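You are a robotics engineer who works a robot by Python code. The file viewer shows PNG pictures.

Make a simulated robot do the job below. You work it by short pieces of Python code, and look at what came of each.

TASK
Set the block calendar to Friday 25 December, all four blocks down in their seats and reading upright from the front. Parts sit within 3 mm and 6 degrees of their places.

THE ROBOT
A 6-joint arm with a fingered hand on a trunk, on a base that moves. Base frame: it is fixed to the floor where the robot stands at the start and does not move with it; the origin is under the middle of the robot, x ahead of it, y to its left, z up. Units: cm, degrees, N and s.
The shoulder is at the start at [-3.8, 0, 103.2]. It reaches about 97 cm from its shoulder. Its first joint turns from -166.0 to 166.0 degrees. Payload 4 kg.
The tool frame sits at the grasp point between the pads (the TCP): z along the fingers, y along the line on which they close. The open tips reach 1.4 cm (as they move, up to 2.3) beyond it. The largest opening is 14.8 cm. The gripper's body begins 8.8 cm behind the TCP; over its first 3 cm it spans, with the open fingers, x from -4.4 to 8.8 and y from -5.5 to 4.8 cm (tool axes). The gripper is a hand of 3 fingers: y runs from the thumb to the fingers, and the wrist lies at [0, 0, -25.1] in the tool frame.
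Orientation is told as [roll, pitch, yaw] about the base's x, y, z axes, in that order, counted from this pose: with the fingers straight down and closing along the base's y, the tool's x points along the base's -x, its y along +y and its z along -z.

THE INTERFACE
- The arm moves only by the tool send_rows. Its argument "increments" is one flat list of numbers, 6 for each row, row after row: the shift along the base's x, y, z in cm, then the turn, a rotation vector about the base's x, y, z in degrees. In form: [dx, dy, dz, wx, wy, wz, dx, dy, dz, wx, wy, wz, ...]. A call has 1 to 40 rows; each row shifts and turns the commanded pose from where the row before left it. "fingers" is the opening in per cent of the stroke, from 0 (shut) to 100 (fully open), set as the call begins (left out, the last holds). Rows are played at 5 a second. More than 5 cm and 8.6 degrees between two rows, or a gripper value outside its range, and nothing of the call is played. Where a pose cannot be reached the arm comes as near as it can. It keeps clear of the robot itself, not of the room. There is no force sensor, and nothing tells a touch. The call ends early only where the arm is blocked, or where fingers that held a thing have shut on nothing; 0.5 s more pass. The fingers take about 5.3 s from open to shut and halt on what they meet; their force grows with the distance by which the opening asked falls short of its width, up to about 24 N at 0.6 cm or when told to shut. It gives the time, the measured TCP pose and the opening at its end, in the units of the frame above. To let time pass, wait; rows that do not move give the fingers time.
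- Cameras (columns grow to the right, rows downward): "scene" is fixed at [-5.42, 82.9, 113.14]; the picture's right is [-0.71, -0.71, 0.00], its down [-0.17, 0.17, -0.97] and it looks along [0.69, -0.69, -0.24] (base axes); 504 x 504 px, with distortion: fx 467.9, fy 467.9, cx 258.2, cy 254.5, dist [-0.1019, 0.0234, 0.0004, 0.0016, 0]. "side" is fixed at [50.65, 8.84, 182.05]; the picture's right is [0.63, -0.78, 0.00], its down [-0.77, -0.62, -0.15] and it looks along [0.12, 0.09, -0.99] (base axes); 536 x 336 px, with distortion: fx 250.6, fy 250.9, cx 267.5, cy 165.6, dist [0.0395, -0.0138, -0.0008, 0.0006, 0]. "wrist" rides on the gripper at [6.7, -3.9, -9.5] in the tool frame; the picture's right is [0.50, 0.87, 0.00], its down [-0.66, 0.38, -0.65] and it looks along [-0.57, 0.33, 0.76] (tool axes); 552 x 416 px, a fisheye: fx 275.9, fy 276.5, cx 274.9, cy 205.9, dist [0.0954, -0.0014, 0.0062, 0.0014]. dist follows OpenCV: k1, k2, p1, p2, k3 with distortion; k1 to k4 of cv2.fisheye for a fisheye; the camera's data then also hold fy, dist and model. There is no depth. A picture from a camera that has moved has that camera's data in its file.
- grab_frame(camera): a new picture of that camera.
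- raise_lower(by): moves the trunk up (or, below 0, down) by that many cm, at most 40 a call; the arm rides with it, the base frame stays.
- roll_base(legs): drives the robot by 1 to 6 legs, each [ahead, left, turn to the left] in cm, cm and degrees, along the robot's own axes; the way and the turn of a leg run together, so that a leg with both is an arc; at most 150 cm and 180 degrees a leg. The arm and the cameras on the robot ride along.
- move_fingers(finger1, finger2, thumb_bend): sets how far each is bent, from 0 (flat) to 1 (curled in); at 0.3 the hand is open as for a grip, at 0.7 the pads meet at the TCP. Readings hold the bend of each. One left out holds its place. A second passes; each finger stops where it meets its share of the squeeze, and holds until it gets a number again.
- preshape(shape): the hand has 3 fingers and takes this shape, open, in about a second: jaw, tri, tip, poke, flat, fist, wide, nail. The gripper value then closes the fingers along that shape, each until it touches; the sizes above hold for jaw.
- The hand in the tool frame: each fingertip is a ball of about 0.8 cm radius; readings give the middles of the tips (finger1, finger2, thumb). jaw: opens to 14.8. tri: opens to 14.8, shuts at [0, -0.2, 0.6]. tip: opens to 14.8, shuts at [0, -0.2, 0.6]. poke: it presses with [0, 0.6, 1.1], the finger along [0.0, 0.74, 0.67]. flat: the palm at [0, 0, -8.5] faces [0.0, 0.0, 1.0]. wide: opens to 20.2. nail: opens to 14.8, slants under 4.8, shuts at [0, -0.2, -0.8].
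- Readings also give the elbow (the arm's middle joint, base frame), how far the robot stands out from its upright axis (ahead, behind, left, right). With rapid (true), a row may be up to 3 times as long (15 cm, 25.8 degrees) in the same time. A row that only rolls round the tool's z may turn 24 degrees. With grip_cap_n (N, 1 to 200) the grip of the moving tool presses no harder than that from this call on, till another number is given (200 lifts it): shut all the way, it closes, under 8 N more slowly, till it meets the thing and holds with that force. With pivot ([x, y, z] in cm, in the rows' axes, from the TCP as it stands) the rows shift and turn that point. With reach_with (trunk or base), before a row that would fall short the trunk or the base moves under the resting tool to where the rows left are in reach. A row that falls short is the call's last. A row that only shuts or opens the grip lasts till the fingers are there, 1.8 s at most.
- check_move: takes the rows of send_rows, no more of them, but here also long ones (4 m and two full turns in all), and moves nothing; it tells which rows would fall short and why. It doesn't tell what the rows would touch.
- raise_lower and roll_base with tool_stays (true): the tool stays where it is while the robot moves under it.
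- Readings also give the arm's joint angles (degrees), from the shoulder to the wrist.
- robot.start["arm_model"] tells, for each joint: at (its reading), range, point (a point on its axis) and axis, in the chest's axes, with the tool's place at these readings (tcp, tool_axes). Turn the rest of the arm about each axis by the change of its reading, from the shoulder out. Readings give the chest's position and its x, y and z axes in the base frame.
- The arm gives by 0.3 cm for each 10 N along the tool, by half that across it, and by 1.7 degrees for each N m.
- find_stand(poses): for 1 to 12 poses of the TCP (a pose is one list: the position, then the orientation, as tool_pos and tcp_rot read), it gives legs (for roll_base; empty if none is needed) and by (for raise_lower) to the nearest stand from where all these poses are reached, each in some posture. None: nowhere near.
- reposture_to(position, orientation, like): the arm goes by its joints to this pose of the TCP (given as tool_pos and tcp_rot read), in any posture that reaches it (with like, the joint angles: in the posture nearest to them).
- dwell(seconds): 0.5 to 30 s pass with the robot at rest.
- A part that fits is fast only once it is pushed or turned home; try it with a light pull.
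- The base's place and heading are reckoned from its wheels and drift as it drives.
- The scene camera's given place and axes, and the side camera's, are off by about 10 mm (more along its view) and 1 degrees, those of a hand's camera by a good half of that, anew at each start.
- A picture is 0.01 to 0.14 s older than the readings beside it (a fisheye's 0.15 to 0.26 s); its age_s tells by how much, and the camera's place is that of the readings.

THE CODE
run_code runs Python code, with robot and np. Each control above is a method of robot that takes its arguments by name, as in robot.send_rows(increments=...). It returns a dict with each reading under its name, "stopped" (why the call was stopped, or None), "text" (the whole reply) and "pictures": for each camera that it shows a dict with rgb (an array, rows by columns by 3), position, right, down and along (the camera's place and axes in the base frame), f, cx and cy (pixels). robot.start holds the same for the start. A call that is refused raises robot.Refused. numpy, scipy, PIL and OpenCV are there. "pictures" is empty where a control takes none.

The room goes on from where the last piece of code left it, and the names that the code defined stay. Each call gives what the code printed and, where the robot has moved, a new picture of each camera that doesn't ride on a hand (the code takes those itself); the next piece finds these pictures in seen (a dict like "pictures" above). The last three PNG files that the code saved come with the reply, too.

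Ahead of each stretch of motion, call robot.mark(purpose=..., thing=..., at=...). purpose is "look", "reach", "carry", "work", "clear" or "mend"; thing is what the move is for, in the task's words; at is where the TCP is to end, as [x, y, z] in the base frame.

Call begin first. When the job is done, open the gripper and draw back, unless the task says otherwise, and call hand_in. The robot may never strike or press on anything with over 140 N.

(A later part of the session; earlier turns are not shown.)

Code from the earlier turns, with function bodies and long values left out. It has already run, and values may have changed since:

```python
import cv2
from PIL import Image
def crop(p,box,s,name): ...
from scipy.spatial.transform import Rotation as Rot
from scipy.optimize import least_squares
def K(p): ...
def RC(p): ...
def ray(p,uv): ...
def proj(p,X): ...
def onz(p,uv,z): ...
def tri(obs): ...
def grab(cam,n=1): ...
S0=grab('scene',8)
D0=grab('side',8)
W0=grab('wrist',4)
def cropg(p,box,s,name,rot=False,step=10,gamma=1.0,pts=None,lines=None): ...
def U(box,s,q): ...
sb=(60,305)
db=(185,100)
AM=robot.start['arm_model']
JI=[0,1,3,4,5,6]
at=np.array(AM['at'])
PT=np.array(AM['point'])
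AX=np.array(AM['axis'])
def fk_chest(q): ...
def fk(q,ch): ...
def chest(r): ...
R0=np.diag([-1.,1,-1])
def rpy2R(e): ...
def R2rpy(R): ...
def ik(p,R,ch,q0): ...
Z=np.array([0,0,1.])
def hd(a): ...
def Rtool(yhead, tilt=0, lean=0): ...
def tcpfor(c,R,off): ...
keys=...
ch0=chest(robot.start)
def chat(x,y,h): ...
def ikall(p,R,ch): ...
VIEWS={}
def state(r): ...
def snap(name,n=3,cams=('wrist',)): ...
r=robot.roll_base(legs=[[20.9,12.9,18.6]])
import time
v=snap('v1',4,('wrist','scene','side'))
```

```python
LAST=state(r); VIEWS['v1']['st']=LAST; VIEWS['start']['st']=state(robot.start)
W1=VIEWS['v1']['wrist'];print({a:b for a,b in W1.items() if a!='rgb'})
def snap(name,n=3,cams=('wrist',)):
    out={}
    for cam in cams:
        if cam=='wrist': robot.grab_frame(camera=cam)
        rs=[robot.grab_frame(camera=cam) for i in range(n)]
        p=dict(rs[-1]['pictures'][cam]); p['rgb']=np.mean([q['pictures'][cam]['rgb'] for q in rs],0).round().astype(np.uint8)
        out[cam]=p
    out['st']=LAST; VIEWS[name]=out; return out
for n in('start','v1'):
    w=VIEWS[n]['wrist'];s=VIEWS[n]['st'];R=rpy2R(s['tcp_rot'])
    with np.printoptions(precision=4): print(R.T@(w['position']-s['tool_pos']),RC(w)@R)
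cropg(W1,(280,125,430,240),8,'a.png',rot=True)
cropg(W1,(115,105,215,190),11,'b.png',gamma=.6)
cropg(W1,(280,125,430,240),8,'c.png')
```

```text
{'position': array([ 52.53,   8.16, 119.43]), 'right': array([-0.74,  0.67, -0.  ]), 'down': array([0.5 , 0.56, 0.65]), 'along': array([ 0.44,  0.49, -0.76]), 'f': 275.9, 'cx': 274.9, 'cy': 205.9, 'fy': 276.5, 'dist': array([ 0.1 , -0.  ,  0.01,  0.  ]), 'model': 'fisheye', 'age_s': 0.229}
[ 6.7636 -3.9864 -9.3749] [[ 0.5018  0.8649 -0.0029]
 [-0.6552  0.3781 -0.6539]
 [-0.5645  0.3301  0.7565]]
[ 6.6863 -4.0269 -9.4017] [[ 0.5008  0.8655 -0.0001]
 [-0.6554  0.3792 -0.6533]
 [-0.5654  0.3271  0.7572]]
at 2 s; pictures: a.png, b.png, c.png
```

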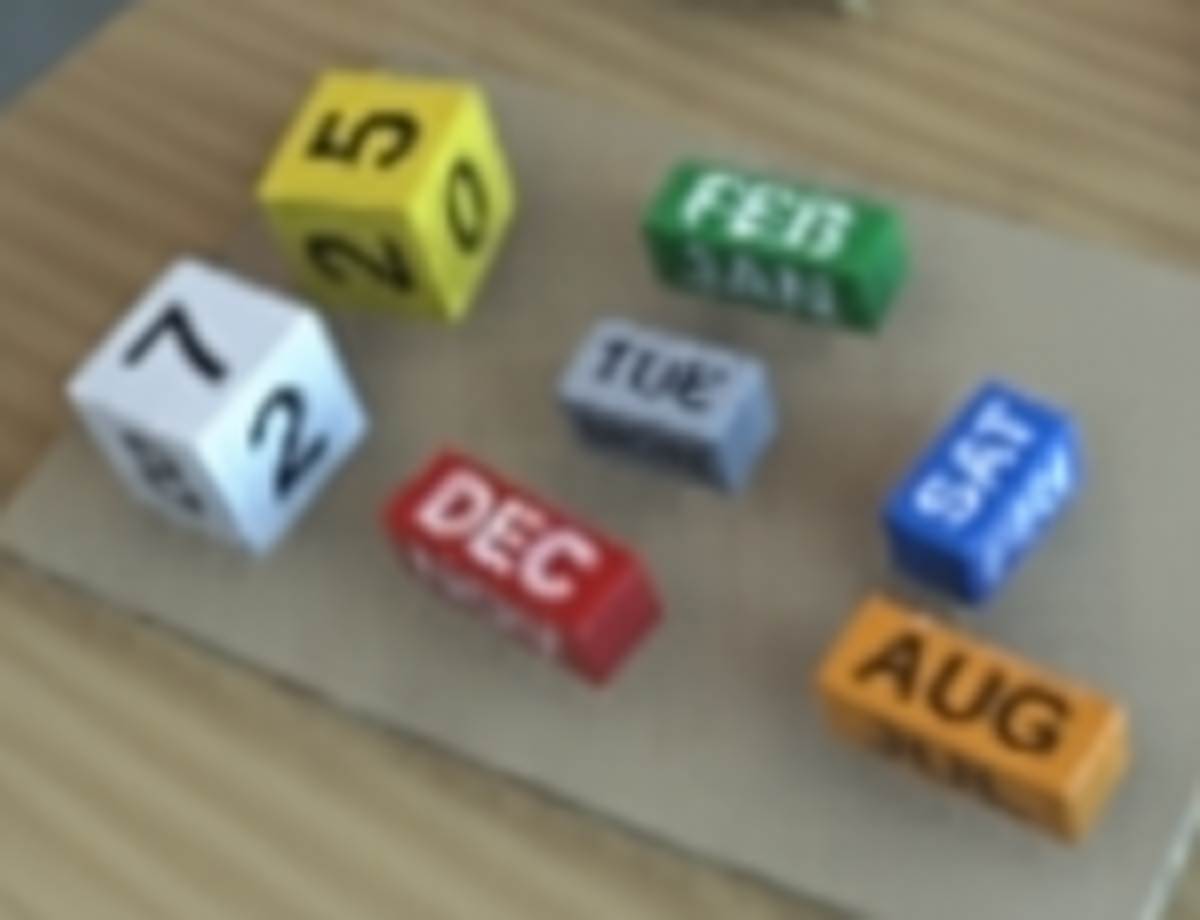

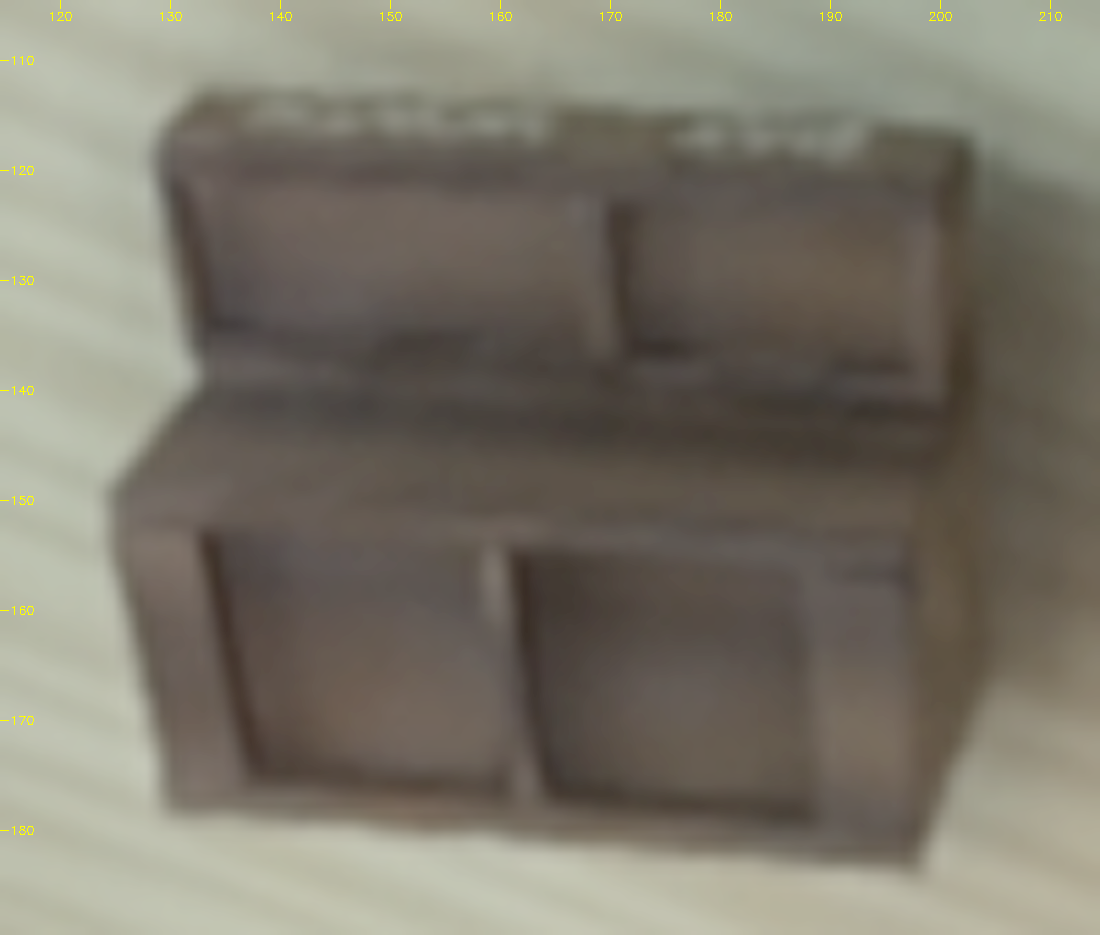

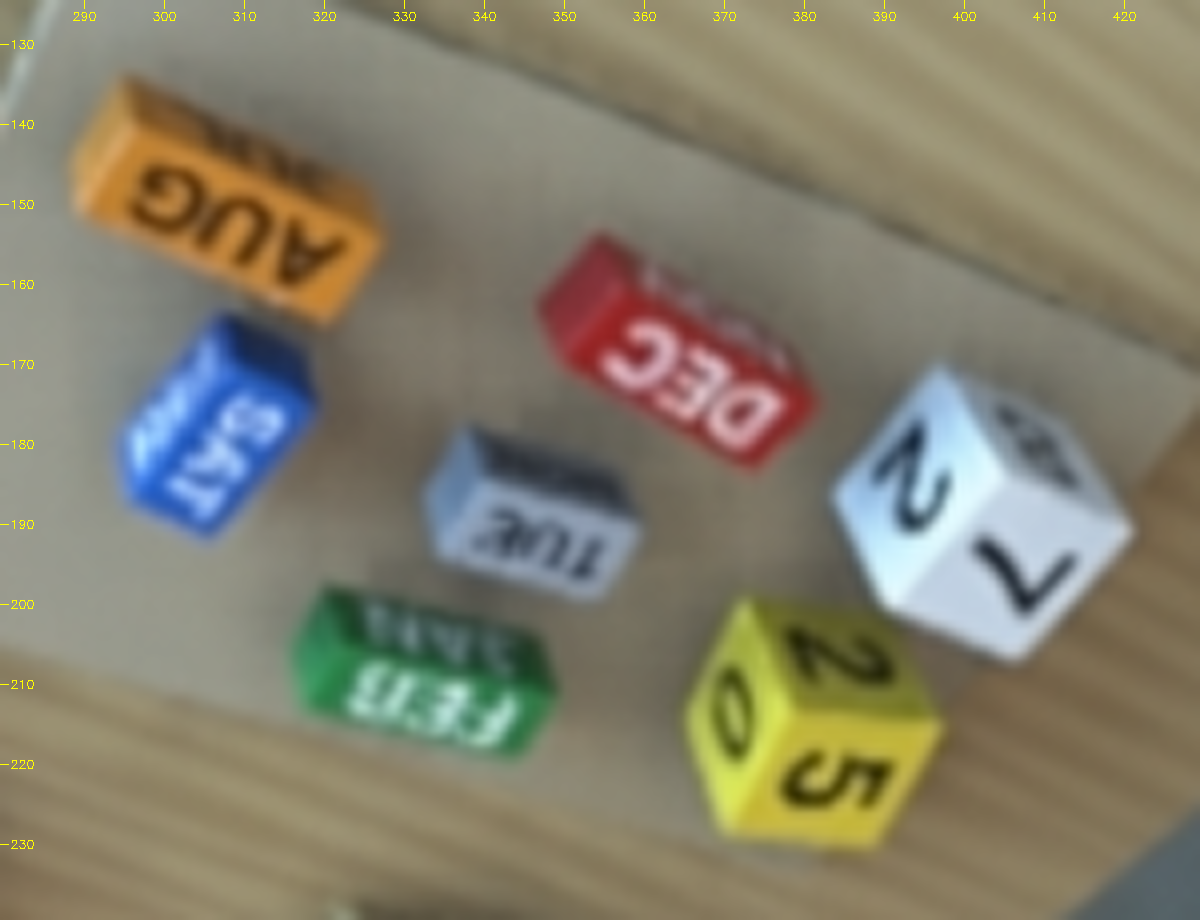

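```python
cb=(280,125)
obs1={'Y':{(-1,1,1):(943,724),(1,1,1):(875,850),(1,-1,1):(722,832),(-1,-1,1):(792,706),(-1,-1,-1):(745,595),(1,-1,-1):(683,718)},
'W':{(-1,1,1):(1135,530),(1,1,1):(1018,664),(1,-1,1):(884,612),(-1,-1,1):(1005,476),(-1,-1,-1):(942,362),(1,-1,-1):(828,493)},
'D':{(-1,1,1):(755,475),(1,1,1):(562,358),(1,-1,1):(627,282),(-1,-1,1):(822,402),(1,-1,-1):(600,230),(1,1,-1):(535,308)},
'F':{(-1,1,1):(320,405),(1,1,1):(207,544),(1,-1,1):(127,503),(-1,-1,1):(238,365),(-1,-1,-1):(224,312),(1,-1,-1):(115,447)}}
DIM={'Y':[4.4,4.4,4.4],'W':[4.4,4.4,4.4],'D':[6,2.25,2.25],'F':[4.4,2.25,2.25]}
POSE={'Y':[61.3,53.7,78.6,39],'W':[54.7,50.2,78.6,28],'D':[58.6,41.9,77.5,-70],'F':[68.1,36.6,77.5,20]}
def Rz(a): return Rot.from_euler('z',a,degrees=True).as_matrix()
def corner(po,dim,s): return np.array(po[:3])+Rz(po[3])@(np.array(s)*np.array(dim)/2)
for k in obs1:
    f=lambda x:np.concatenate([proj(W1,corner(x,DIM[k],s))[0]-U(cb,8,q) for s,q in obs1[k].items()])
    s=least_squares(f,POSE[k]);print(k,s.x,np.abs(s.fun).max());POSE[k]=s.x
def rect(p,o,ex,ey,w,h,s=80,gamma=1):
    xs,ys=np.meshgrid((np.arange(int(w*s))+.5)/s-w/2,h/2-(np.arange(int(h*s))+.5)/s)
    X=np.array(o)+xs.reshape(-1,1)*ex+ys.reshape(-1,1)*ey
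    uv=proj(p,X).astype(np.float32).reshape(xs.shape+(2,))
    c=cv2.remap(p['rgb'],uv[...,0],uv[...,1],cv2.INTER_CUBIC)
    return (255*(c/255.)**gamma).astype(np.uint8)
po=POSE['F']
a=rect(W1,corner(po,DIM['F'],(0,-1,0)),hd(po[3]),Z,6,3.5,60)
# start view: fit own pose
o0={(1,1,1):(885,207),(1,-1,1):(965,207),(-1,1,1):(818,292),(-1,-1,1):(905,297),(1,-1,-1):(988,275)}
f=lambda x:np.r_[np.concatenate([proj(W0,corner(x,DIM['F'],s))[0]-U((345,235),10,(1200-q[0],650-q[1])) for s,q in o0.items()]),x[2]-po[2],x[3]-po[3]]
s=least_squares(f,po);print(s.x,s.fun)
b=rect(W0,corner(s.x,DIM['F'],(0,-1,0)),hd(po[3]),Z,6,3.5,60)
Image.fromarray(np.hstack([a,b])).save('a.png')
crop(S0,(138,314,174,342),20,'b.png')
```

```text
Y [61.29 51.05 78.54 39.19] 0.3473333993260894
W [54.66 47.18 79.16 24.53] 0.6492662903017958
D [ 58.19  38.58  78.68 -71.83] 0.4906573020552685
F [67.49 33.44 78.39 17.72] 0.5687219691170071
[67.74 33.89 78.12 18.09] [-0.97  0.82 -0.33  0.17 -0.01 -0.37  1.13 -0.61  0.14  0.08 -0.27  0.37]
at 2 s; pictures: a.png, b.png
```

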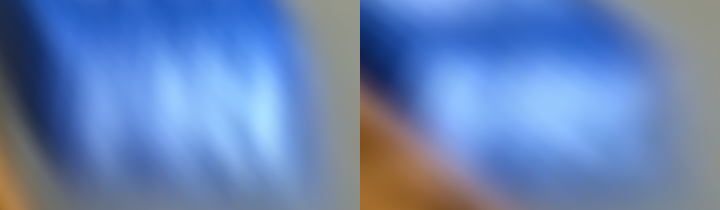

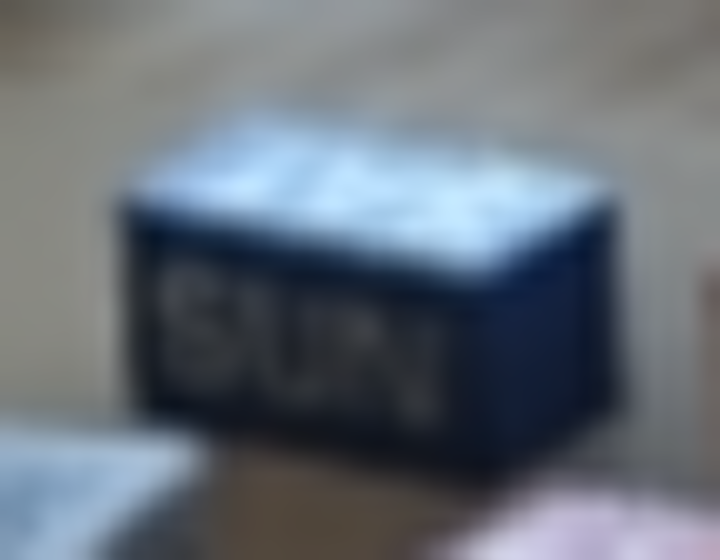

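```python
Rc0=np.array([[0.5,0.866,0],[-0.6553,0.3783,-0.6537],[-0.5661,0.3268,0.7567]]);u_,_,vt_=np.linalg.svd(Rc0);Rc0=u_@vt_
pc0=np.array([6.72,-3.95,-9.42])
def mkcam(base,pos,Rc):
    p=dict(base);p['position']=np.array(pos);p['right'],p['down'],p['along']=Rc;return p
def sil(p,c,rad,n=60):
    d=np.array(c)-p['position'];L=np.linalg.norm(d);d/=L
    a=np.cross(d,[.3,.5,.8]);a/=np.linalg.norm(a);b=np.cross(d,a);al=np.arcsin(rad/L);t=np.linspace(0,2*np.pi,n+1)
    return proj(p,p['position']+np.cos(al)*d+np.sin(al)*(np.outer(np.cos(t),a)+np.outer(np.sin(t),b)))
FD=np.array([[.866,.5,0],[-.866,.5,0],[0,-1,0]])
tips0=FD*8.18+[0,0,.6]
cT=mkcam(W1,pc0,Rc0)
L=[]
for c in tips0:
    s=sil(cT,c,.8);L+=list(zip(s[:-1],s[1:]))
cropg(cT,(0,65,125,225),6,'a.png',lines=L,gamma=.7)
cropg(cT,(427,65,552,225),6,'b.png',lines=L,gamma=.7)
cropg(cT,(235,260,315,416),6,'c.png',lines=L,gamma=.7)
```

```text
at 2 s; pictures: a.png, b.png, c.png
```

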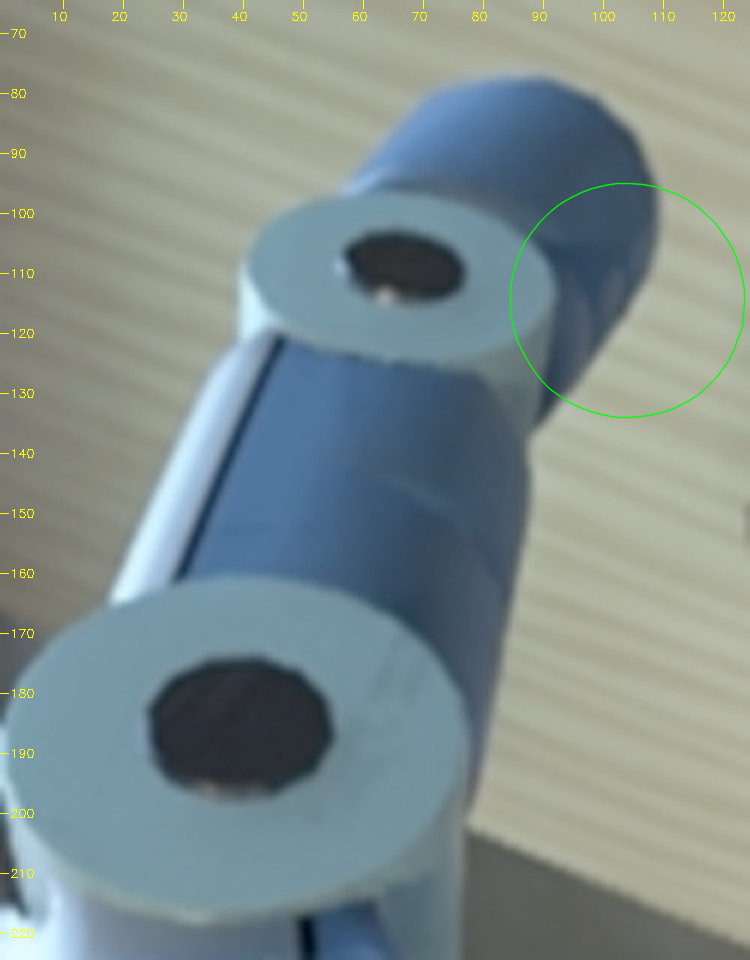

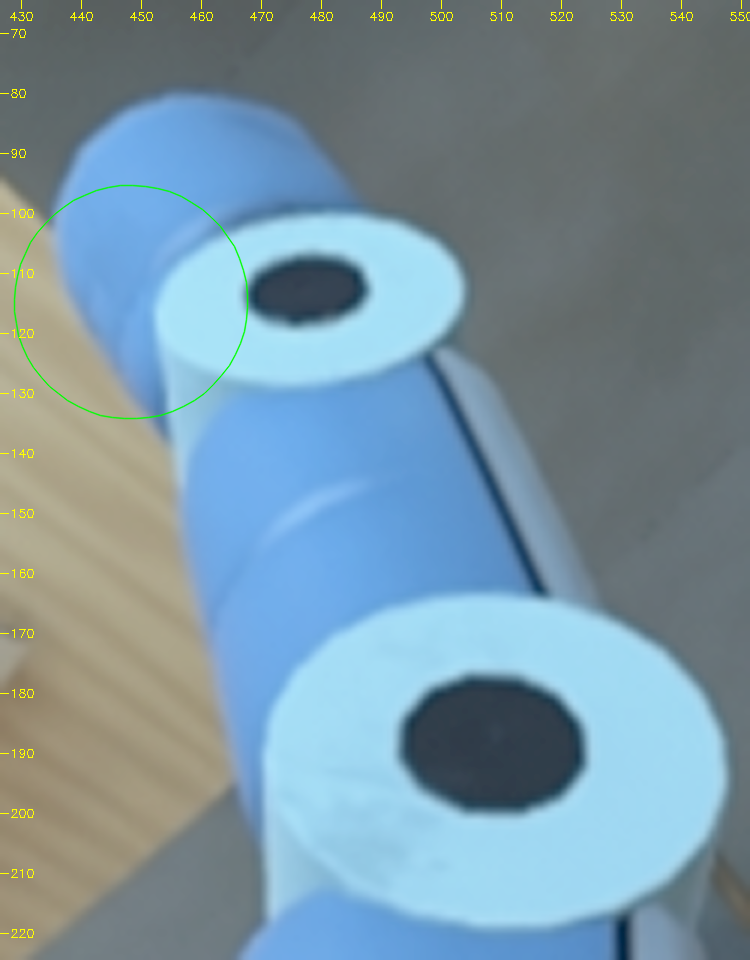

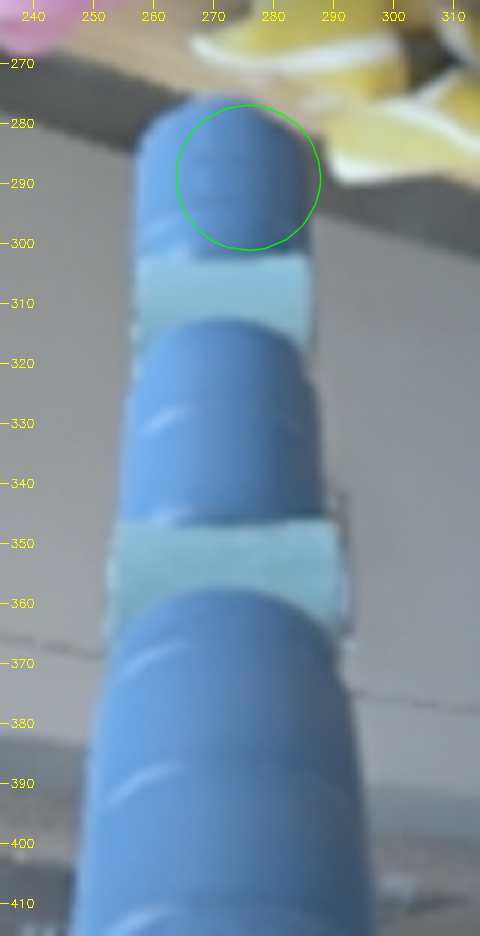

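```python
from scipy.ndimage import map_coordinates, gaussian_filter
def samp(im,P): return np.stack([map_coordinates(im[...,c].astype(float),[P[...,1],P[...,0]],order=3,mode='nearest') for c in range(3)],-1)
def radial(im,c,r0,angs,w=4):
    d=np.c_[np.cos(np.radians(angs)),-np.sin(np.radians(angs))];t=np.arange(r0-w,r0+w,.1)
    P=np.array(c)+d[:,None]*t[None,:,None];v=samp(im,P);g=np.linalg.norm(v[:,10:]-v[:,:-10],axis=2)
    i=g.argmax(1)+5;return P[np.arange(len(d)),i]
E={2:radial(W1['rgb'],(86,100),23,np.arange(-20,135,5)),0:radial(W1['rgb'],(458.5,103),23,np.arange(45,200,5)),1:radial(W0['rgb'],(271.5,290),14.3,np.arange(0,181,6),3)}
def camT(x): return mkcam(W1,pc0+x[:3],Rot.from_rotvec(np.radians(x[3:6])).as_matrix()@Rc0)
def ballres(c,P,ctr,rad):
    d=ray(c,P);v=ctr-c['position'];return (np.arccos(d@v/np.linalg.norm(v))-np.arcsin(rad/np.linalg.norm(v)))*280
def f(x):
    c=camT(x);return np.r_[np.concatenate([ballres(c,E[i],tips0[i],x[6]) for i in E]),x[:3]/.6,x[3:6]/.5]
s=least_squares(f,np.r_[np.zeros(6),.85]);print(s.x,np.std(s.fun),Rc0@s.x[:3]);XC_tip=s.x.copy()
cT=camT(s.x);L=[]
for c in tips0:
    q=sil(cT,c,s.x[6]);L+=list(zip(q[:-1],q[1:]))
pts=np.vstack(list(E.values()))
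Image.fromarray(np.hstack([cropg(cT,b,6,None,lines=L,pts=pts) for b in[(50,65,120,135),(427,65,497,135),(240,260,310,330)]])).save('a.png')
# joint discs
for nm,a,b in[('dip',(67,109),(477.7,112.7)),('pip',(39.7,185.7),(508.6,188.3))]:
    g=lambda x:np.r_[proj(cT,FD[2]*x[0]+[0,0,x[1]]+np.array([1,0,0])*x[2])[0]-a,proj(cT,FD[0]*x[0]+[0,0,x[1]]+np.array([.5,-.866,0])*x[2])[0]-b,(x[2]-1.05)*100]
    q=least_squares(g,[7,-2,1]);print(nm,q.x,q.fun)
```

```text
[-0.49  0.52  0.73  0.75 -0.07  0.6   0.91] 0.39261271216721766 [0.21 0.04 1.  ]
dip [ 7.57 -1.77  1.05] [-0.7   0.16 -0.69 -0.2  -0.01]
pip [ 6.48 -4.73  1.05] [-4.25 -1.11 -4.2   0.9  -0.08]
at 2 s; pictures: a.png
```

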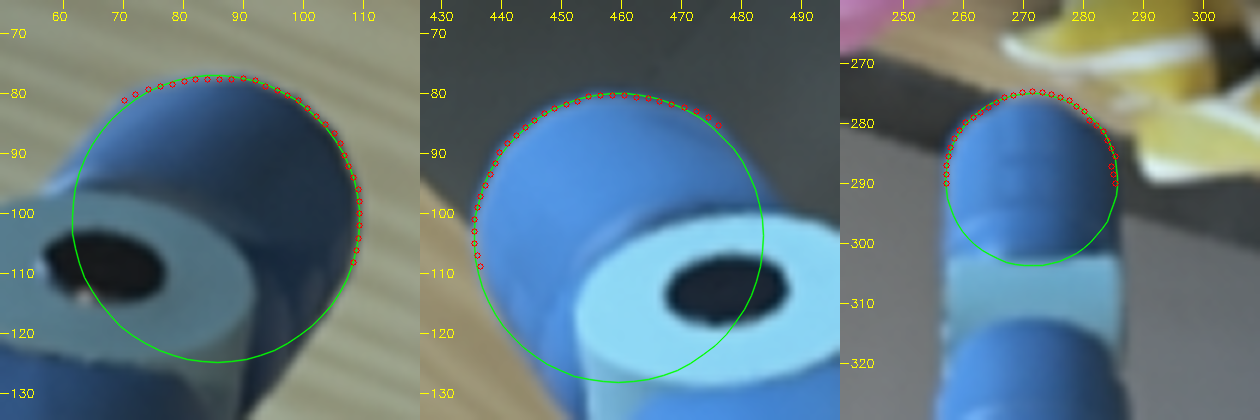

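```python
from scipy.interpolate import CubicSpline, PchipInterpolator
from scipy.spatial.transform import RotationSpline, Slerp
def cur(): return np.array(LAST['tool_pos'],float),rpy2R(LAST['tcp_rot'])
def dense(wps,start=None,n=400):
    p0,Ra=start or cur()
    Ps=np.array([p0]+[w[0] for w in wps],float);Rs=Rot.from_matrix([Ra]+[w[1] for w in wps])
    d=np.maximum(np.linalg.norm(np.diff(Ps,axis=0),axis=1)/4,np.degrees((Rs[1:]*Rs[:-1].inv()).magnitude())/8)
    t=np.r_[0,np.cumsum(np.maximum(d,1e-3)**.7)];tt=np.linspace(0,t[-1],n)
    E_=np.degrees(np.unwrap(np.radians([R2rpy(m) for m in Rs.as_matrix()]),axis=0))
    return PchipInterpolator(t,Ps)(tt),Rot.from_euler('xyz',PchipInterpolator(t,E_)(tt),degrees=True)*Rot.from_matrix(R0)
def plan(wps,v=3.5,w=7.5,start=None,ramp=2.5,nmin=2):
    Pd,Rd=dense(wps,start)
    c=np.r_[0,np.cumsum(np.maximum(np.linalg.norm(np.diff(Pd,axis=0),axis=1)/v,np.degrees((Rd[1:]*Rd[:-1].inv()).magnitude())/w)+1e-9)]
    n=max(nmin,int(c[-1]))
    while True:
        i=np.arange(n)+.5;sp=np.minimum(1,np.minimum(i+.3,n-i+.1)/ramp)
        if sp.sum()>=c[-1]: break
        n+=1
    s=np.clip(np.r_[0,np.cumsum(sp)]/sp.sum()*c[-1],0,c[-1])
    Pp=np.stack([np.interp(s,c,Pd[:,k]) for k in range(3)],1);Rp=Slerp(c,Rd)(s)
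    rows=np.c_[np.diff(Pp,axis=0),np.degrees((Rp[1:]*Rp[:-1].inv()).as_rotvec())]
    return rows,Pp,Rp.as_matrix()
def joints_along(Pp,Rp):
    q=np.array(LAST['joint angles']);ch=chest(LAST);Q=[]
    for p,R in zip(Pp,Rp): q,e=ik(p,R,ch,q);Q.append(np.r_[q,e])
    return np.array(Q)
def chk(rows): return robot.check_move(increments=[float(x) for x in np.ravel(rows)])['text']
FLOG=[]
def note(r):
    global LAST
    LAST=state(r);FLOG.append((LAST['bend'],LAST['fingertips']))
    print({k:LAST[k] for k in('stopped','t','tool_pos','tcp_rot','finger_gap','bend','fingertips','joint angles','robot x, y, heading','chest position')})
    if r['stopped']: print(r['text'])
def play(rows,**kw):
    r=robot.send_rows(increments=[float(x) for x in np.ravel(rows)],**kw);note(r);return r
RY=Rtool(38,45);cY=np.array([61.5,51.3,78.2]);gY=tcpfor(cY,RY,[0,-2.3,1])
preY=gY-3*RY[:,2]+5*Z
rows,Pp,Rp=plan([(preY,RY)])
print(len(rows),preY);print(np.c_[Pp,joints_along(Pp,Rp)]);print(chk(rows))
robot.mark(purpose='reach',thing='number cube with the 5',at=list(gY))
play(rows[:9],fingers=78);time.sleep(.5)
v=snap('v2',3,('wrist','scene','side'));crop(v['wrist'],(0,0,552,416),2,'c.png')
```

```text
16 [61.57 54.94 86.03]
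[[  57.65   14.07  110.04   22.47   -2.39    0.     96.5     4.24   75.96 -113.03    0.  ]
 [  57.74   15.01  109.49   21.18   -2.87    0.     97.93    4.4    73.94 -110.26    0.  ]
 [  57.94   17.12  108.25   18.06   -3.81    0.    101.04    4.33   69.29 -103.73    0.  ]
 [  58.22   20.06  106.52   13.22   -4.71    0.    105.02    3.08   62.65  -93.73    0.  ]
 [  58.51   23.    104.8     7.83   -4.97    0.    108.45    0.14   56.13  -82.21    0.  ]
 [  58.79   25.93  103.07    2.     -4.39    0.    111.15   -4.89   50.21  -68.74    0.  ]
 [  59.07   28.87  101.35   -4.05   -2.83    0.    112.93  -12.2    45.55  -53.1     0.  ]
 [  59.35   31.81   99.62  -10.07   -0.19    0.    113.59  -21.35   42.84  -35.75    0.  ]
 [  59.63   34.74   97.9   -15.8     3.52    0.    112.98  -30.96   42.51  -18.12    0.  ]
 [  59.91   37.68   96.17  -21.01    8.22    0.    110.95  -39.28   44.47   -2.08    0.  ]
 [  60.2    40.62   94.45  -25.58   13.75    0.    107.42  -45.24   48.24   11.18    0.  ]
 [  60.48   43.55   92.72  -29.45   19.97    0.    102.31  -48.76   53.29   21.39    0.  ]
 [  60.76   46.49   91.    -32.64   26.79    0.     95.52  -50.31   59.25   28.85    0.  ]
 [  61.04   49.42   89.27  -35.21   34.21    0.     86.89  -50.5    65.99   33.97    0.  ]
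 [  61.32   52.36   87.55  -37.21   42.39    0.     76.    -49.92   73.6    37.03    0.  ]
 [  61.5    54.24   86.44  -38.24   48.23    0.     67.43  -49.4    79.07   37.92    0.  ]
 [  61.57   54.94   86.03  -38.58   50.6     0.     63.76  -49.21   81.29   38.01    0.  ]]
every row is in reach
fingertips at the last pose, as now bent (base frame): [[62.0, 61.0, 80.6], [68.2, 53.1, 90.6], [55.4, 49.5, 85.7]]
{'stopped': None, 't': 4.5, 'tool_pos': [59.96, 37.71, 96.13], 'tcp_rot': [0.0, -26.2, -22.4], 'finger_gap': 11.26, 'bend': [0.39, 0.39, 0.4], 'fingertips': [[5.76, 3.34, 0.61], [-5.8, 3.27, 0.59], [-0.06, -6.49, 0.54]], 'joint angles': [-21.1, 8.3, 0.0, 111.0, -39.6, 44.4, -1.8], 'robot x, y, heading': [18.12, 16.11, 18.2], 'chest position': [11.65, 13.79, 103.78]}
at 5 s; pictures: scene, side, c.png
```

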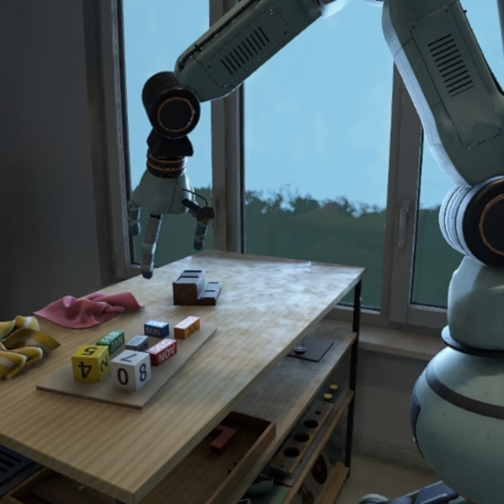

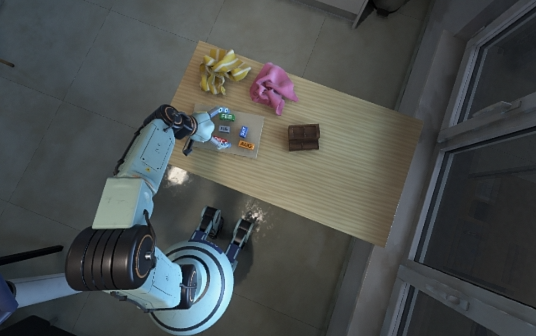

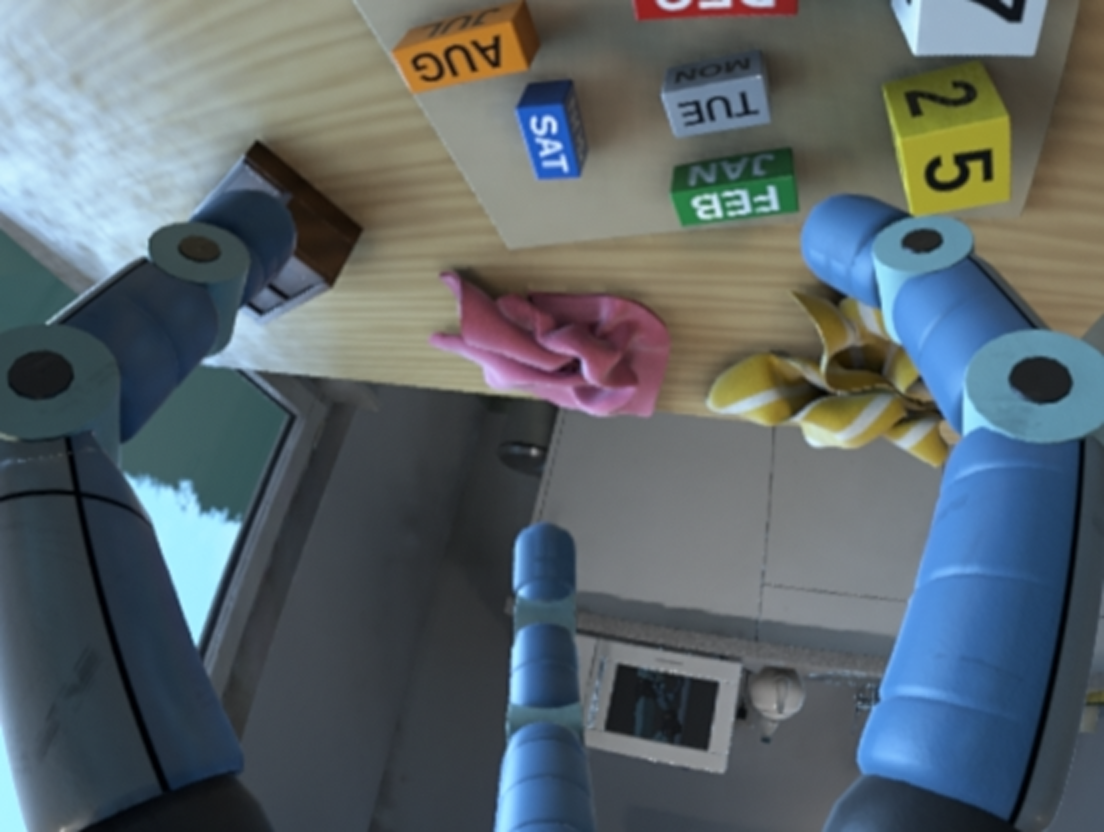

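```python
import itertools
# ---- parameters: name -> [value, prior mean, prior sigma]
PR={}
def par(n,v,s): PR[n]=[float(v),float(v),float(s)]
def pars(n,vs,ss):
    for i,(v,s) in enumerate(zip(vs,ss)): par(f'{n}{i}',v,s)
def G(V,n,k): return np.array([V[f'{n}{i}'] for i in range(k)])
def vals(): return {k:v[0] for k,v in PR.items()}
pars('wc',np.zeros(6),[.7]*3+[.5]*3)
for i in range(6): PR[f'wc{i}'][0]=XC_tip[i]
pars('scene',np.zeros(6),[1.5]*3+[1.2]*3);pars('side',np.zeros(6),[1.5]*3+[1.2]*3)
par('zb',76,2);par('zt',75.5,2);par('a',4.4,.5);par('s',2.25,.5);par('Lm',6,.5);par('Lw',4.4,.5)
BL={'Y':'c','W':'c','D':'m','F':'w','T':'w','E':'m','A':'m'}
def dims(V,k): return np.array({'c':[V['a']]*3,'m':[V['Lm'],V['s'],V['s']],'w':[V['Lw'],V['s'],V['s']]}[BL[k]])
def toolpose(vn):
    # mean of the two readings of the pose (tool reading, camera data)
    v=VIEWS[vn];s=v['st'];w=v['wrist'];R1=rpy2R(s['tcp_rot']);p1=np.array(s['tool_pos'])
    R2=RC(w).T@Rc0;R=Rot.from_matrix([R1,R2]).mean().as_matrix();p2=w['position']-R2@pc0
    return (p1+p2)/2,R
TP={}
def addview(vn,sp=.07,sr=.1):
    TP[vn]=toolpose(vn);pars('n_'+vn,np.zeros(6),[sp]*3+[sr]*3)
def rv(x): return cv2.Rodrigues(np.radians(np.array(x,float)))[0]
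def tool(V,vn):
    n=G(V,'n_'+vn,6);p,R=TP[vn];return p+n[:3],rv(n[3:])@R
def cam(V,vn,cn):
    b=VIEWS[vn][cn]
    if cn=='wrist':
        p,R=tool(V,vn);x=G(V,'wc',6);return mkcam(b,p+R@(pc0+x[:3]),rv(x[3:])@Rc0@R.T)
    x=G(V,cn,6);return mkcam(b,b['position']+x[:3],rv(x[3:])@RC(b))
addview('start');addview('v1');addview('v2')
for i,sg in((0,.8),(1,.8),(5,.8)): PR[f'n_start{i}'][2]=sg
for k,po in {'Y':[61.3,51,39],'W':[54.7,47.5,25],'D':[58.3,39.5,-72],'F':[68,34,18],'T':[63.5,41,-54],'E':[67.5,43.5,-55],'A':[63,29.5,-64]}.items(): pars(k,po,[5,5,20])
def box(V,k,vn=None):
    st=VIEWS[vn].get('where',{}).get(k) if vn else None
    d=dims(V,k)
    if st is None:
        x=G(V,k,3);return np.array([x[0],x[1],V['zb']+d[2]/2]),rv([0,0,x[2]]),d
    if st=='gone': return None
    x=G(V,st,6);Rb=rv(x[3:])@RNOM[st]
    if st.startswith('h_'):
        p,R=tool(V,vn);return p+R@x[:3],R@Rb,d
    return x[:3],Rb,d
RNOM={}
def bc(V,k,s,vn=None): c,R,d=box(V,k,vn);return c+R@(np.array(s)*d/2)
# point observations: (view,cam,fn(V)->X,uv,sigma)
PO=[]
def addc(vn,cn,k,d,conv,sig):
    for s,q in d.items(): PO.append((vn,cn,(lambda V,k=k,s=s,vn=vn:bc(V,k,s,vn)),conv(q),sig))
obs1['T']={(-1,1,1):(595,603),(1,1,1):(436,562),(1,-1,1):(478,478),(-1,-1,1):(645,522),(1,-1,-1):(467,422)}
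obs1['E']={(-1,1,1):(522,763),(1,1,1):(302,715),(1,-1,1):(336,640),(-1,-1,1):(562,692),(1,-1,-1):(326,583)}
obs1['A']={(-1,1,1):(328,328),(1,1,1):(75,207),(1,-1,1):(130,118),(-1,-1,1):(388,237),(1,-1,-1):(122,73)}
for k in obs1: addc('v1','wrist',k,obs1[k],lambda q:U(cb,8,q),.7)
o2={'Y':{(-1,1,1):(1010,117),(1,1,1):(1011,198),(-1,-1,1):(897,137),(-1,-1,-1):(882,80),(-1,1,-1):(981,61)},
'W':{(1,1,1):(1037,56),(1,-1,1):(913,53)},'D':{(1,1,1):(637,20),(-1,1,1):(798,13)},
'F':{(1,1,1):(581,176),(1,-1,1):(537,180),(-1,-1,1):(515,106),(-1,1,1):(566,102),(-1,1,-1):(573,79),(-1,-1,-1):(528,83)},
'T':{(1,1,1):(676,139),(-1,1,1):(770,122),(1,-1,1):(662,93),(-1,-1,1):(766,75)},
'E':{(1,1,1):(681,227),(-1,1,1):(799,211),(1,-1,1):(671,191),(-1,-1,1):(796,173),(-1,-1,-1):(791,148)},
'A':{(1,1,1):(413,93),(-1,1,1):(529,68),(1,-1,1):(391,52),(-1,-1,1):(513,20)}}
for k in o2: addc('v2','wrist',k,o2[k],lambda q:U((0,0),2,q),1)
SG=[(-1,1,1),(-1,-1,1),(1,-1,1),(1,1,1)]
for k,ss,A,B in [('Y',[(1,1,1),(-1,1,1),(-1,-1,1),(1,-1,1)],[(92,412),(300,425),(385,327),(180,318)],[(155,165),(155,310),(297,310),(300,162)]),
 ('W',[(1,1,1),(-1,1,1),(-1,-1,1),(1,-1,1)],[(405,452),(598,487),(718,385),(528,357)],[(120,392),(82,530),(222,560),(255,418)]),
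 ('D',SG,[(682,372),(768,398),(933,282),(845,268)],[(400,500),(378,572),(560,630),(585,562)]),
 ('F',[(1,1,1),(-1,1,1),(-1,-1,1),(1,-1,1)],[(672,155),(815,180),(868,150),(728,120)],[(808,362),(758,497),(828,522),(878,385)])]:
    addc('start','scene',k,dict(zip(ss,A)),lambda q:U(sb,8,q),.8);addc('start','side',k,dict(zip(ss,B)),lambda q:U(db,14,q),.8)
EO=[]  # edge observations: (view,cam,obj,local pts,normals,uv,sigma)
EXTRA=[]
def objpts(V,obj,vn,loc):
    if obj=='S': return standpts(V,loc)
    c,R,d=box(V,obj,vn);return c+(loc*d/2)@R.T
def resid(V,views=None):
    C={};out=[]
    def gc(vn,cn):
        if (vn,cn) not in C: C[vn,cn]=cam(V,vn,cn)
        return C[vn,cn]
    grp={}
    for vn,cn,fn,uv,sg in PO: grp.setdefault((vn,cn),[]).append((fn(V),uv,sg))
    for (vn,cn),l in grp.items():
        out.append(((proj(gc(vn,cn),[a[0] for a in l])-np.array([a[1] for a in l]))/np.array([a[2] for a in l])[:,None]).ravel())
    for vn,cn,obj,loc,nrm,uv,sg in EO: out.append(((proj(gc(vn,cn),objpts(V,obj,vn,loc))-uv)*nrm).sum(1)/sg)
    for fn in EXTRA: out.append(fn(V))
    return np.concatenate(out)
def solve(free=None,nfev=15):
    global SD
    names=[n for n in PR if free is None or free(n)];V=vals()
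    m=np.array([PR[n][1] for n in names]);sg=np.array([PR[n][2] for n in names])
    def f(x):
        V.update(zip(names,x));r=resid(V);r=np.sign(r)*np.sqrt(np.log1p(r*r))
        return np.r_[r,(x-m)/sg]
    s=least_squares(f,[PR[n][0] for n in names],max_nfev=nfev,diff_step=None)
    for n,x in zip(names,s.x): PR[n][0]=x
    SD=dict(zip(names,np.sqrt(np.diag(np.linalg.inv(s.jac.T@s.jac)))));print('rms',np.sqrt(np.mean(s.fun**2)).round(3),len(s.fun))
def show(*pre):
    for p in pre:
        ns=[n for n in PR if n==p or (n[:-1]==p and n[-1].isdigit())]
        print(p,np.array([PR[n][0] for n in ns]),'+-',np.array([SD.get(n,0) for n in ns]))
t0=time.time();solve(nfev=60);print(time.time()-t0)
show('wc','scene','side','zb','a','s','Lm','Lw',*BL,'n_start','n_v1','n_v2');print(XC_tip)
```

```text
rms 0.418 261
1.8248462677001953
wc [-0.21  0.58  0.5   0.33 -0.65  0.14] +- [0.45 0.41 0.52 0.23 0.33 0.32]
scene [-0.61 -0.22  0.1   0.08 -1.25 -0.56] +- [1.02 0.89 0.77 0.34 0.45 0.5 ]
side [-0.07 -0.44  0.14  0.4  -0.17 -0.31] +- [1.25 1.2  1.09 0.68 0.67 0.59]
zb [76.37] +- [0.64]
a [4.41] +- [0.05]
s [2.35] +- [0.04]
Lm [6.19] +- [0.08]
Lw [4.42] +- [0.08]
Y [60.81 52.11 39.57] +- [0.39 0.44 0.84]
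W [54.23 48.68 25.34] +- [0.41 0.43 0.9 ]
D [ 57.97  40.35 -70.74] +- [0.37 0.4  0.78]
F [67.36 34.94 18.49] +- [0.3  0.38 0.95]
T [ 63.13  42.04 -60.1 ] +- [0.34 0.4  1.16]
E [ 67.97  44.62 -58.33] +- [0.33 0.4  1.06]
A [ 63.54  30.33 -67.21] +- [0.31 0.39 0.78]
n_start [-0. -0. -0.  0.  0. -0.] +- [0.8  0.8  0.07 0.1  0.1  0.8 ]
n_v1 [-0.01  0.01  0.01  0.03  0.01  0.02] +- [0.07 0.07 0.07 0.1  0.1  0.09]
n_v2 [ 0.01 -0.01 -0.01 -0.01 -0.   -0.01] +- [0.07 0.07 0.07 0.1  0.1  0.09]
[-0.49  0.52  0.73  0.75 -0.07  0.6   0.91]
at 5 s; pictures: none, as the robot has not moved
```

```python
par('rb',.9,.1);par('tdr',0,.08);par('tdz',0,.1)
W2=VIEWS['v2']['wrist']
E2={2:radial(W2['rgb'],(124.5,117.5),23,np.arange(60,135,5),3),0:radial(W2['rgb'],(423,120),23,np.arange(80,230,5),3),1:radial(W2['rgb'],(272,276),15.3,np.arange(0,181,6),2)}
def tipsof(st):
    t=np.array(st['fingertips']);r_=(t*FD).sum(1);return FD*r_[:,None]+np.outer(t[:,2],Z)
TO=[(E,tips0),(E2,tipsof(VIEWS['v2']['st']))]
pars('dip',[7.6,-1.8],[1,1]);pars('pip',[6.5,-4.7],[1,1]);par('dh',1.05,.1)
def fres(V):
    c=camT(G(V,'wc',6));o=[]
    for j,(EE,tp) in enumerate(TO):
        for i in EE: o.append(ballres(c,EE[i],tp[i]+FD[i]*V['tdr']+Z*V['tdz'],V['rb'])/(2 if j==0 else 5))
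    for nm,a,b in[('dip',(67,109),(477.7,112.7)),('pip',(39.7,185.7),(508.6,188.3))]:
        x=G(V,nm,2);o.append((proj(c,FD[2]*x[0]+Z*x[1]+np.array([1,0,0])*V['dh'])[0]-a)/.7);o.append((proj(c,FD[0]*x[0]+Z*x[1]+np.array([.5,-.866,0])*V['dh'])[0]-b)/.7)
    return np.concatenate(o)
EXTRA[:]=[fres]
def fmask(vn):
    # rough mask of the fingers in a wrist picture
    V=vals();c=camT(G(V,'wc',6));m=np.zeros((416,552),np.uint8)
    for i,t in enumerate(tipsof(VIEWS[vn]['st'])):
        J=fjoints(t@FD[i]);ch=[FD[i]*a+Z*b for a,b in J]
        for a,b,ra,rb_ in zip(ch[:-1],ch[1:],[1.5,1.5,1.35],[1.5,1.35,1.05]):
            for u in np.linspace(0,1,8):
                q=sil(c,a+(b-a)*u,ra+(rb_-ra)*u,24);cv2.fillPoly(m,[q.round().astype(np.int32)],1)
    return m
def fjoints(r):
    return [(3.6,-8.7),(np.interp(r,[.8,4,6.6,8.2],[4.6,6,6.6,6.5]),np.interp(r,[.8,4,6.6],[-3.7,-4.3,-4.7])),(np.interp(r,[.8,6.6,8.2],[2.6,6.7,7.6]),np.interp(r,[.8,4,6.6],[-.9,-1.5,-1.7])),(r,.6)]
def hit(o,X,bx,eps=.03):
    c,R,d=bx;a=(o-c)@R;b=(X-c)@R-a;h=d/2-eps
    with np.errstate(divide='ignore',invalid='ignore'): t1=(-h-a)/b;t2=(h-a)/b
    lo=np.minimum(t1,t2).max(1);hi=np.maximum(t1,t2).min(1);return (lo<hi)&(lo<1)&(hi>0)
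BE=[(np.array(a,float),np.array(b,float)) for a,b in itertools.combinations(itertools.product((-1,1),repeat=3),2) if np.abs(np.subtract(a,b)).sum()==2]
def occl(V,vn): return [b for b in(box(V,k,vn) for k in BL) if b is not None]+(standboxes(V) if 'S0' in V else [])
MASK={}
def visible(V,vn,cn,c,X):
    uv=proj(c,X);H,Wd=c['rgb'].shape[:2]
    ok=(uv[:,0]>4)&(uv[:,0]<Wd-5)&(uv[:,1]>4)&(uv[:,1]<H-5)&((X-c['position'])@c['along']>.5)
    for b in occl(V,vn): ok&=~hit(c['position'],X,b)
    if cn=='wrist':
        if vn not in MASK: MASK[vn]=fmask(vn)
        q=np.clip(uv,0,[Wd-1,H-1]).round().astype(int);ok&=MASK[vn][q[:,1],q[:,0]]==0
    return uv,ok
def edges(vn,cn,objs,w=2.5,sig=1.,thr=10):
    global EO
    V=vals();c=cam(V,vn,cn);EO=[e for e in EO if not(e[0]==vn and e[1]==cn and e[2] in objs)]
    im=255*(c['rgb']/255.)**1.0;im=np.stack([gaussian_filter(im[...,k],.4) for k in range(3)],-1).astype(np.float32)
    for k in objs:
        if k!='S' and box(V,k,vn) is None: continue
        LL=[];NN=[];UU=[];cand=[]
        for a,b in (SE if k=='S' else BE):
            e=proj(c,objpts(V,k,vn,np.array([a,b])));ln=np.linalg.norm(e[1]-e[0])
            n=int(np.clip(ln/4,3,12));t=np.linspace(.15,.85,n);loc=a+np.outer(t,b-a)
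            uv,ok=visible(V,vn,cn,c,objpts(V,k,vn,loc))
            du,dk=visible(V,vn,cn,c,objpts(V,k,vn,a+np.outer(np.linspace(0,1,80),b-a)))
            cand.append((a,b,ln,loc,uv,ok,du[dk]))
        for j,(a,b,ln,loc,uv,ok,_) in enumerate(cand):
            if ln<8 or ok.sum()<2: continue
            oth=np.vstack([x[6] for i,x in enumerate(cand) if i!=j])
            if len(oth): ok=ok&(np.linalg.norm(uv[:,None]-oth[None],axis=2).min(1)>2.2)
            if ok.sum()<2: continue
            tg=proj(c,objpts(V,k,vn,loc+.01*(b-a)))-uv;tg/=np.linalg.norm(tg,axis=1,keepdims=True);nr=np.c_[-tg[:,1],tg[:,0]]
            o=np.arange(-w-.7,w+.71,.1);vv=0
            for sh in(-1,0,1):
                Pq=(uv[:,None]+nr[:,None]*o[None,:,None]+sh*tg[:,None]).astype(np.float32);vv=vv+cv2.remap(im,Pq[...,0],Pq[...,1],cv2.INTER_LANCZOS4)/3
            g=np.linalg.norm(vv[:,14:]-vv[:,:-14],axis=2);i=g.argmax(1);ok=ok&(g.max(1)>thr)&(i>0)&(i<g.shape[1]-1)
            if ok.sum()<2: continue
            LL.append(loc[ok]);NN.append(nr[ok]);UU.append((uv+nr*o[i+7][:,None])[ok])
        if LL: EO.append((vn,cn,k,np.vstack(LL),np.vstack(NN),np.vstack(UU),sig))
def overlay(vn,cn,bx,s,name,objs=None,gamma=1,pts=True):
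    V=vals();c=cam(V,vn,cn);L=[]
    for k in objs or list(BL)+(['S'] if 'S0' in V else []):
        if k!='S' and box(V,k,vn) is None: continue
        for a,b in (SE if k=='S' else BE):
            uv,ok=visible(V,vn,cn,c,objpts(V,k,vn,a+np.outer(np.linspace(0,1,16),b-a)))
            L+=[(uv[i],uv[i+1]) for i in range(15) if ok[i] and ok[i+1]]
    p=[e[5] for e in EO if e[0]==vn and e[1]==cn]
    return cropg(c,bx,s,name,lines=L,pts=np.vstack(p) if p and pts else None,gamma=gamma,step=20)
solve(nfev=40);show('wc','rb','tdr','tdz','dip','pip','dh')
for it in range(2):
    for vn in('start','v1','v2'): edges(vn,'wrist',list(BL),2)
    edges('start','scene',list(BL),2);edges('start','side',list(BL),1.5)
    solve(nfev=30)
show('wc','rb','tdr','tdz','scene','side','zb','a','s','Lm','Lw',*BL,'n_start','n_v1','n_v2')
overlay('v2','wrist',(185,0,535,125),4,'a.png');overlay('start','scene',(60,305,210,400),8,'b.png');overlay('v1','wrist',(280,125,430,240),8,'c.png')
```

```text
rms 0.361 446
wc [-0.62  0.37  0.71  0.53 -0.81  0.28] +- [0.06 0.05 0.13 0.15 0.18 0.09]
rb [0.91] +- [0.03]
tdr [-0.] +- [0.07]
tdz [0.] +- [0.1]
dip [ 7.55 -1.79] +- [0.11 0.17]
pip [ 6.49 -4.78] +- [0.09 0.14]
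dh [1.05] +- [0.1]
rms 0.421 980
rms 0.432 985
wc [-0.63  0.37  0.67  0.42 -0.81  0.29] +- [0.06 0.05 0.13 0.14 0.15 0.08]
rb [0.9] +- [0.03]
tdr [0.01] +- [0.07]
tdz [-0.01] +- [0.1]
scene [ 0.23 -1.05 -0.04  0.03 -1.18 -0.55] +- [0.47 0.42 0.39 0.19 0.26 0.26]
side [ 0.08 -0.37 -0.23  0.38 -0.33 -0.22] +- [1.24 1.18 0.98 0.66 0.66 0.52]
zb [76.69] +- [0.16]
a [4.34] +- [0.02]
s [2.3] +- [0.02]
Lm [6.09] +- [0.04]
Lw [4.36] +- [0.05]
Y [61.04 51.68 40.26] +- [0.12 0.13 0.51]
W [54.55 48.27 25.55] +- [0.12 0.12 0.59]
D [ 58.27  40.   -70.35] +- [0.11 0.1  0.57]
F [67.58 34.66 18.82] +- [0.12 0.09 0.71]
T [ 63.36  41.64 -59.36] +- [0.12 0.1  0.83]
E [ 68.14  44.26 -58.06] +- [0.13 0.11 0.72]
A [ 63.84  30.08 -66.99] +- [0.11 0.08 0.54]
n_start [-0.35 -0.13 -0.   -0.    0.01  0.  ] +- [0.46 0.63 0.07 0.1  0.1  0.52]
n_v1 [-0.   -0.   -0.    0.01  0.03  0.02] +- [0.06 0.07 0.06 0.09 0.09 0.08]
n_v2 [ 0.01  0.01  0.   -0.03  0.03 -0.  ] +- [0.06 0.07 0.06 0.09 0.09 0.09]
at 5 s; pictures: a.png, b.png, c.png
```

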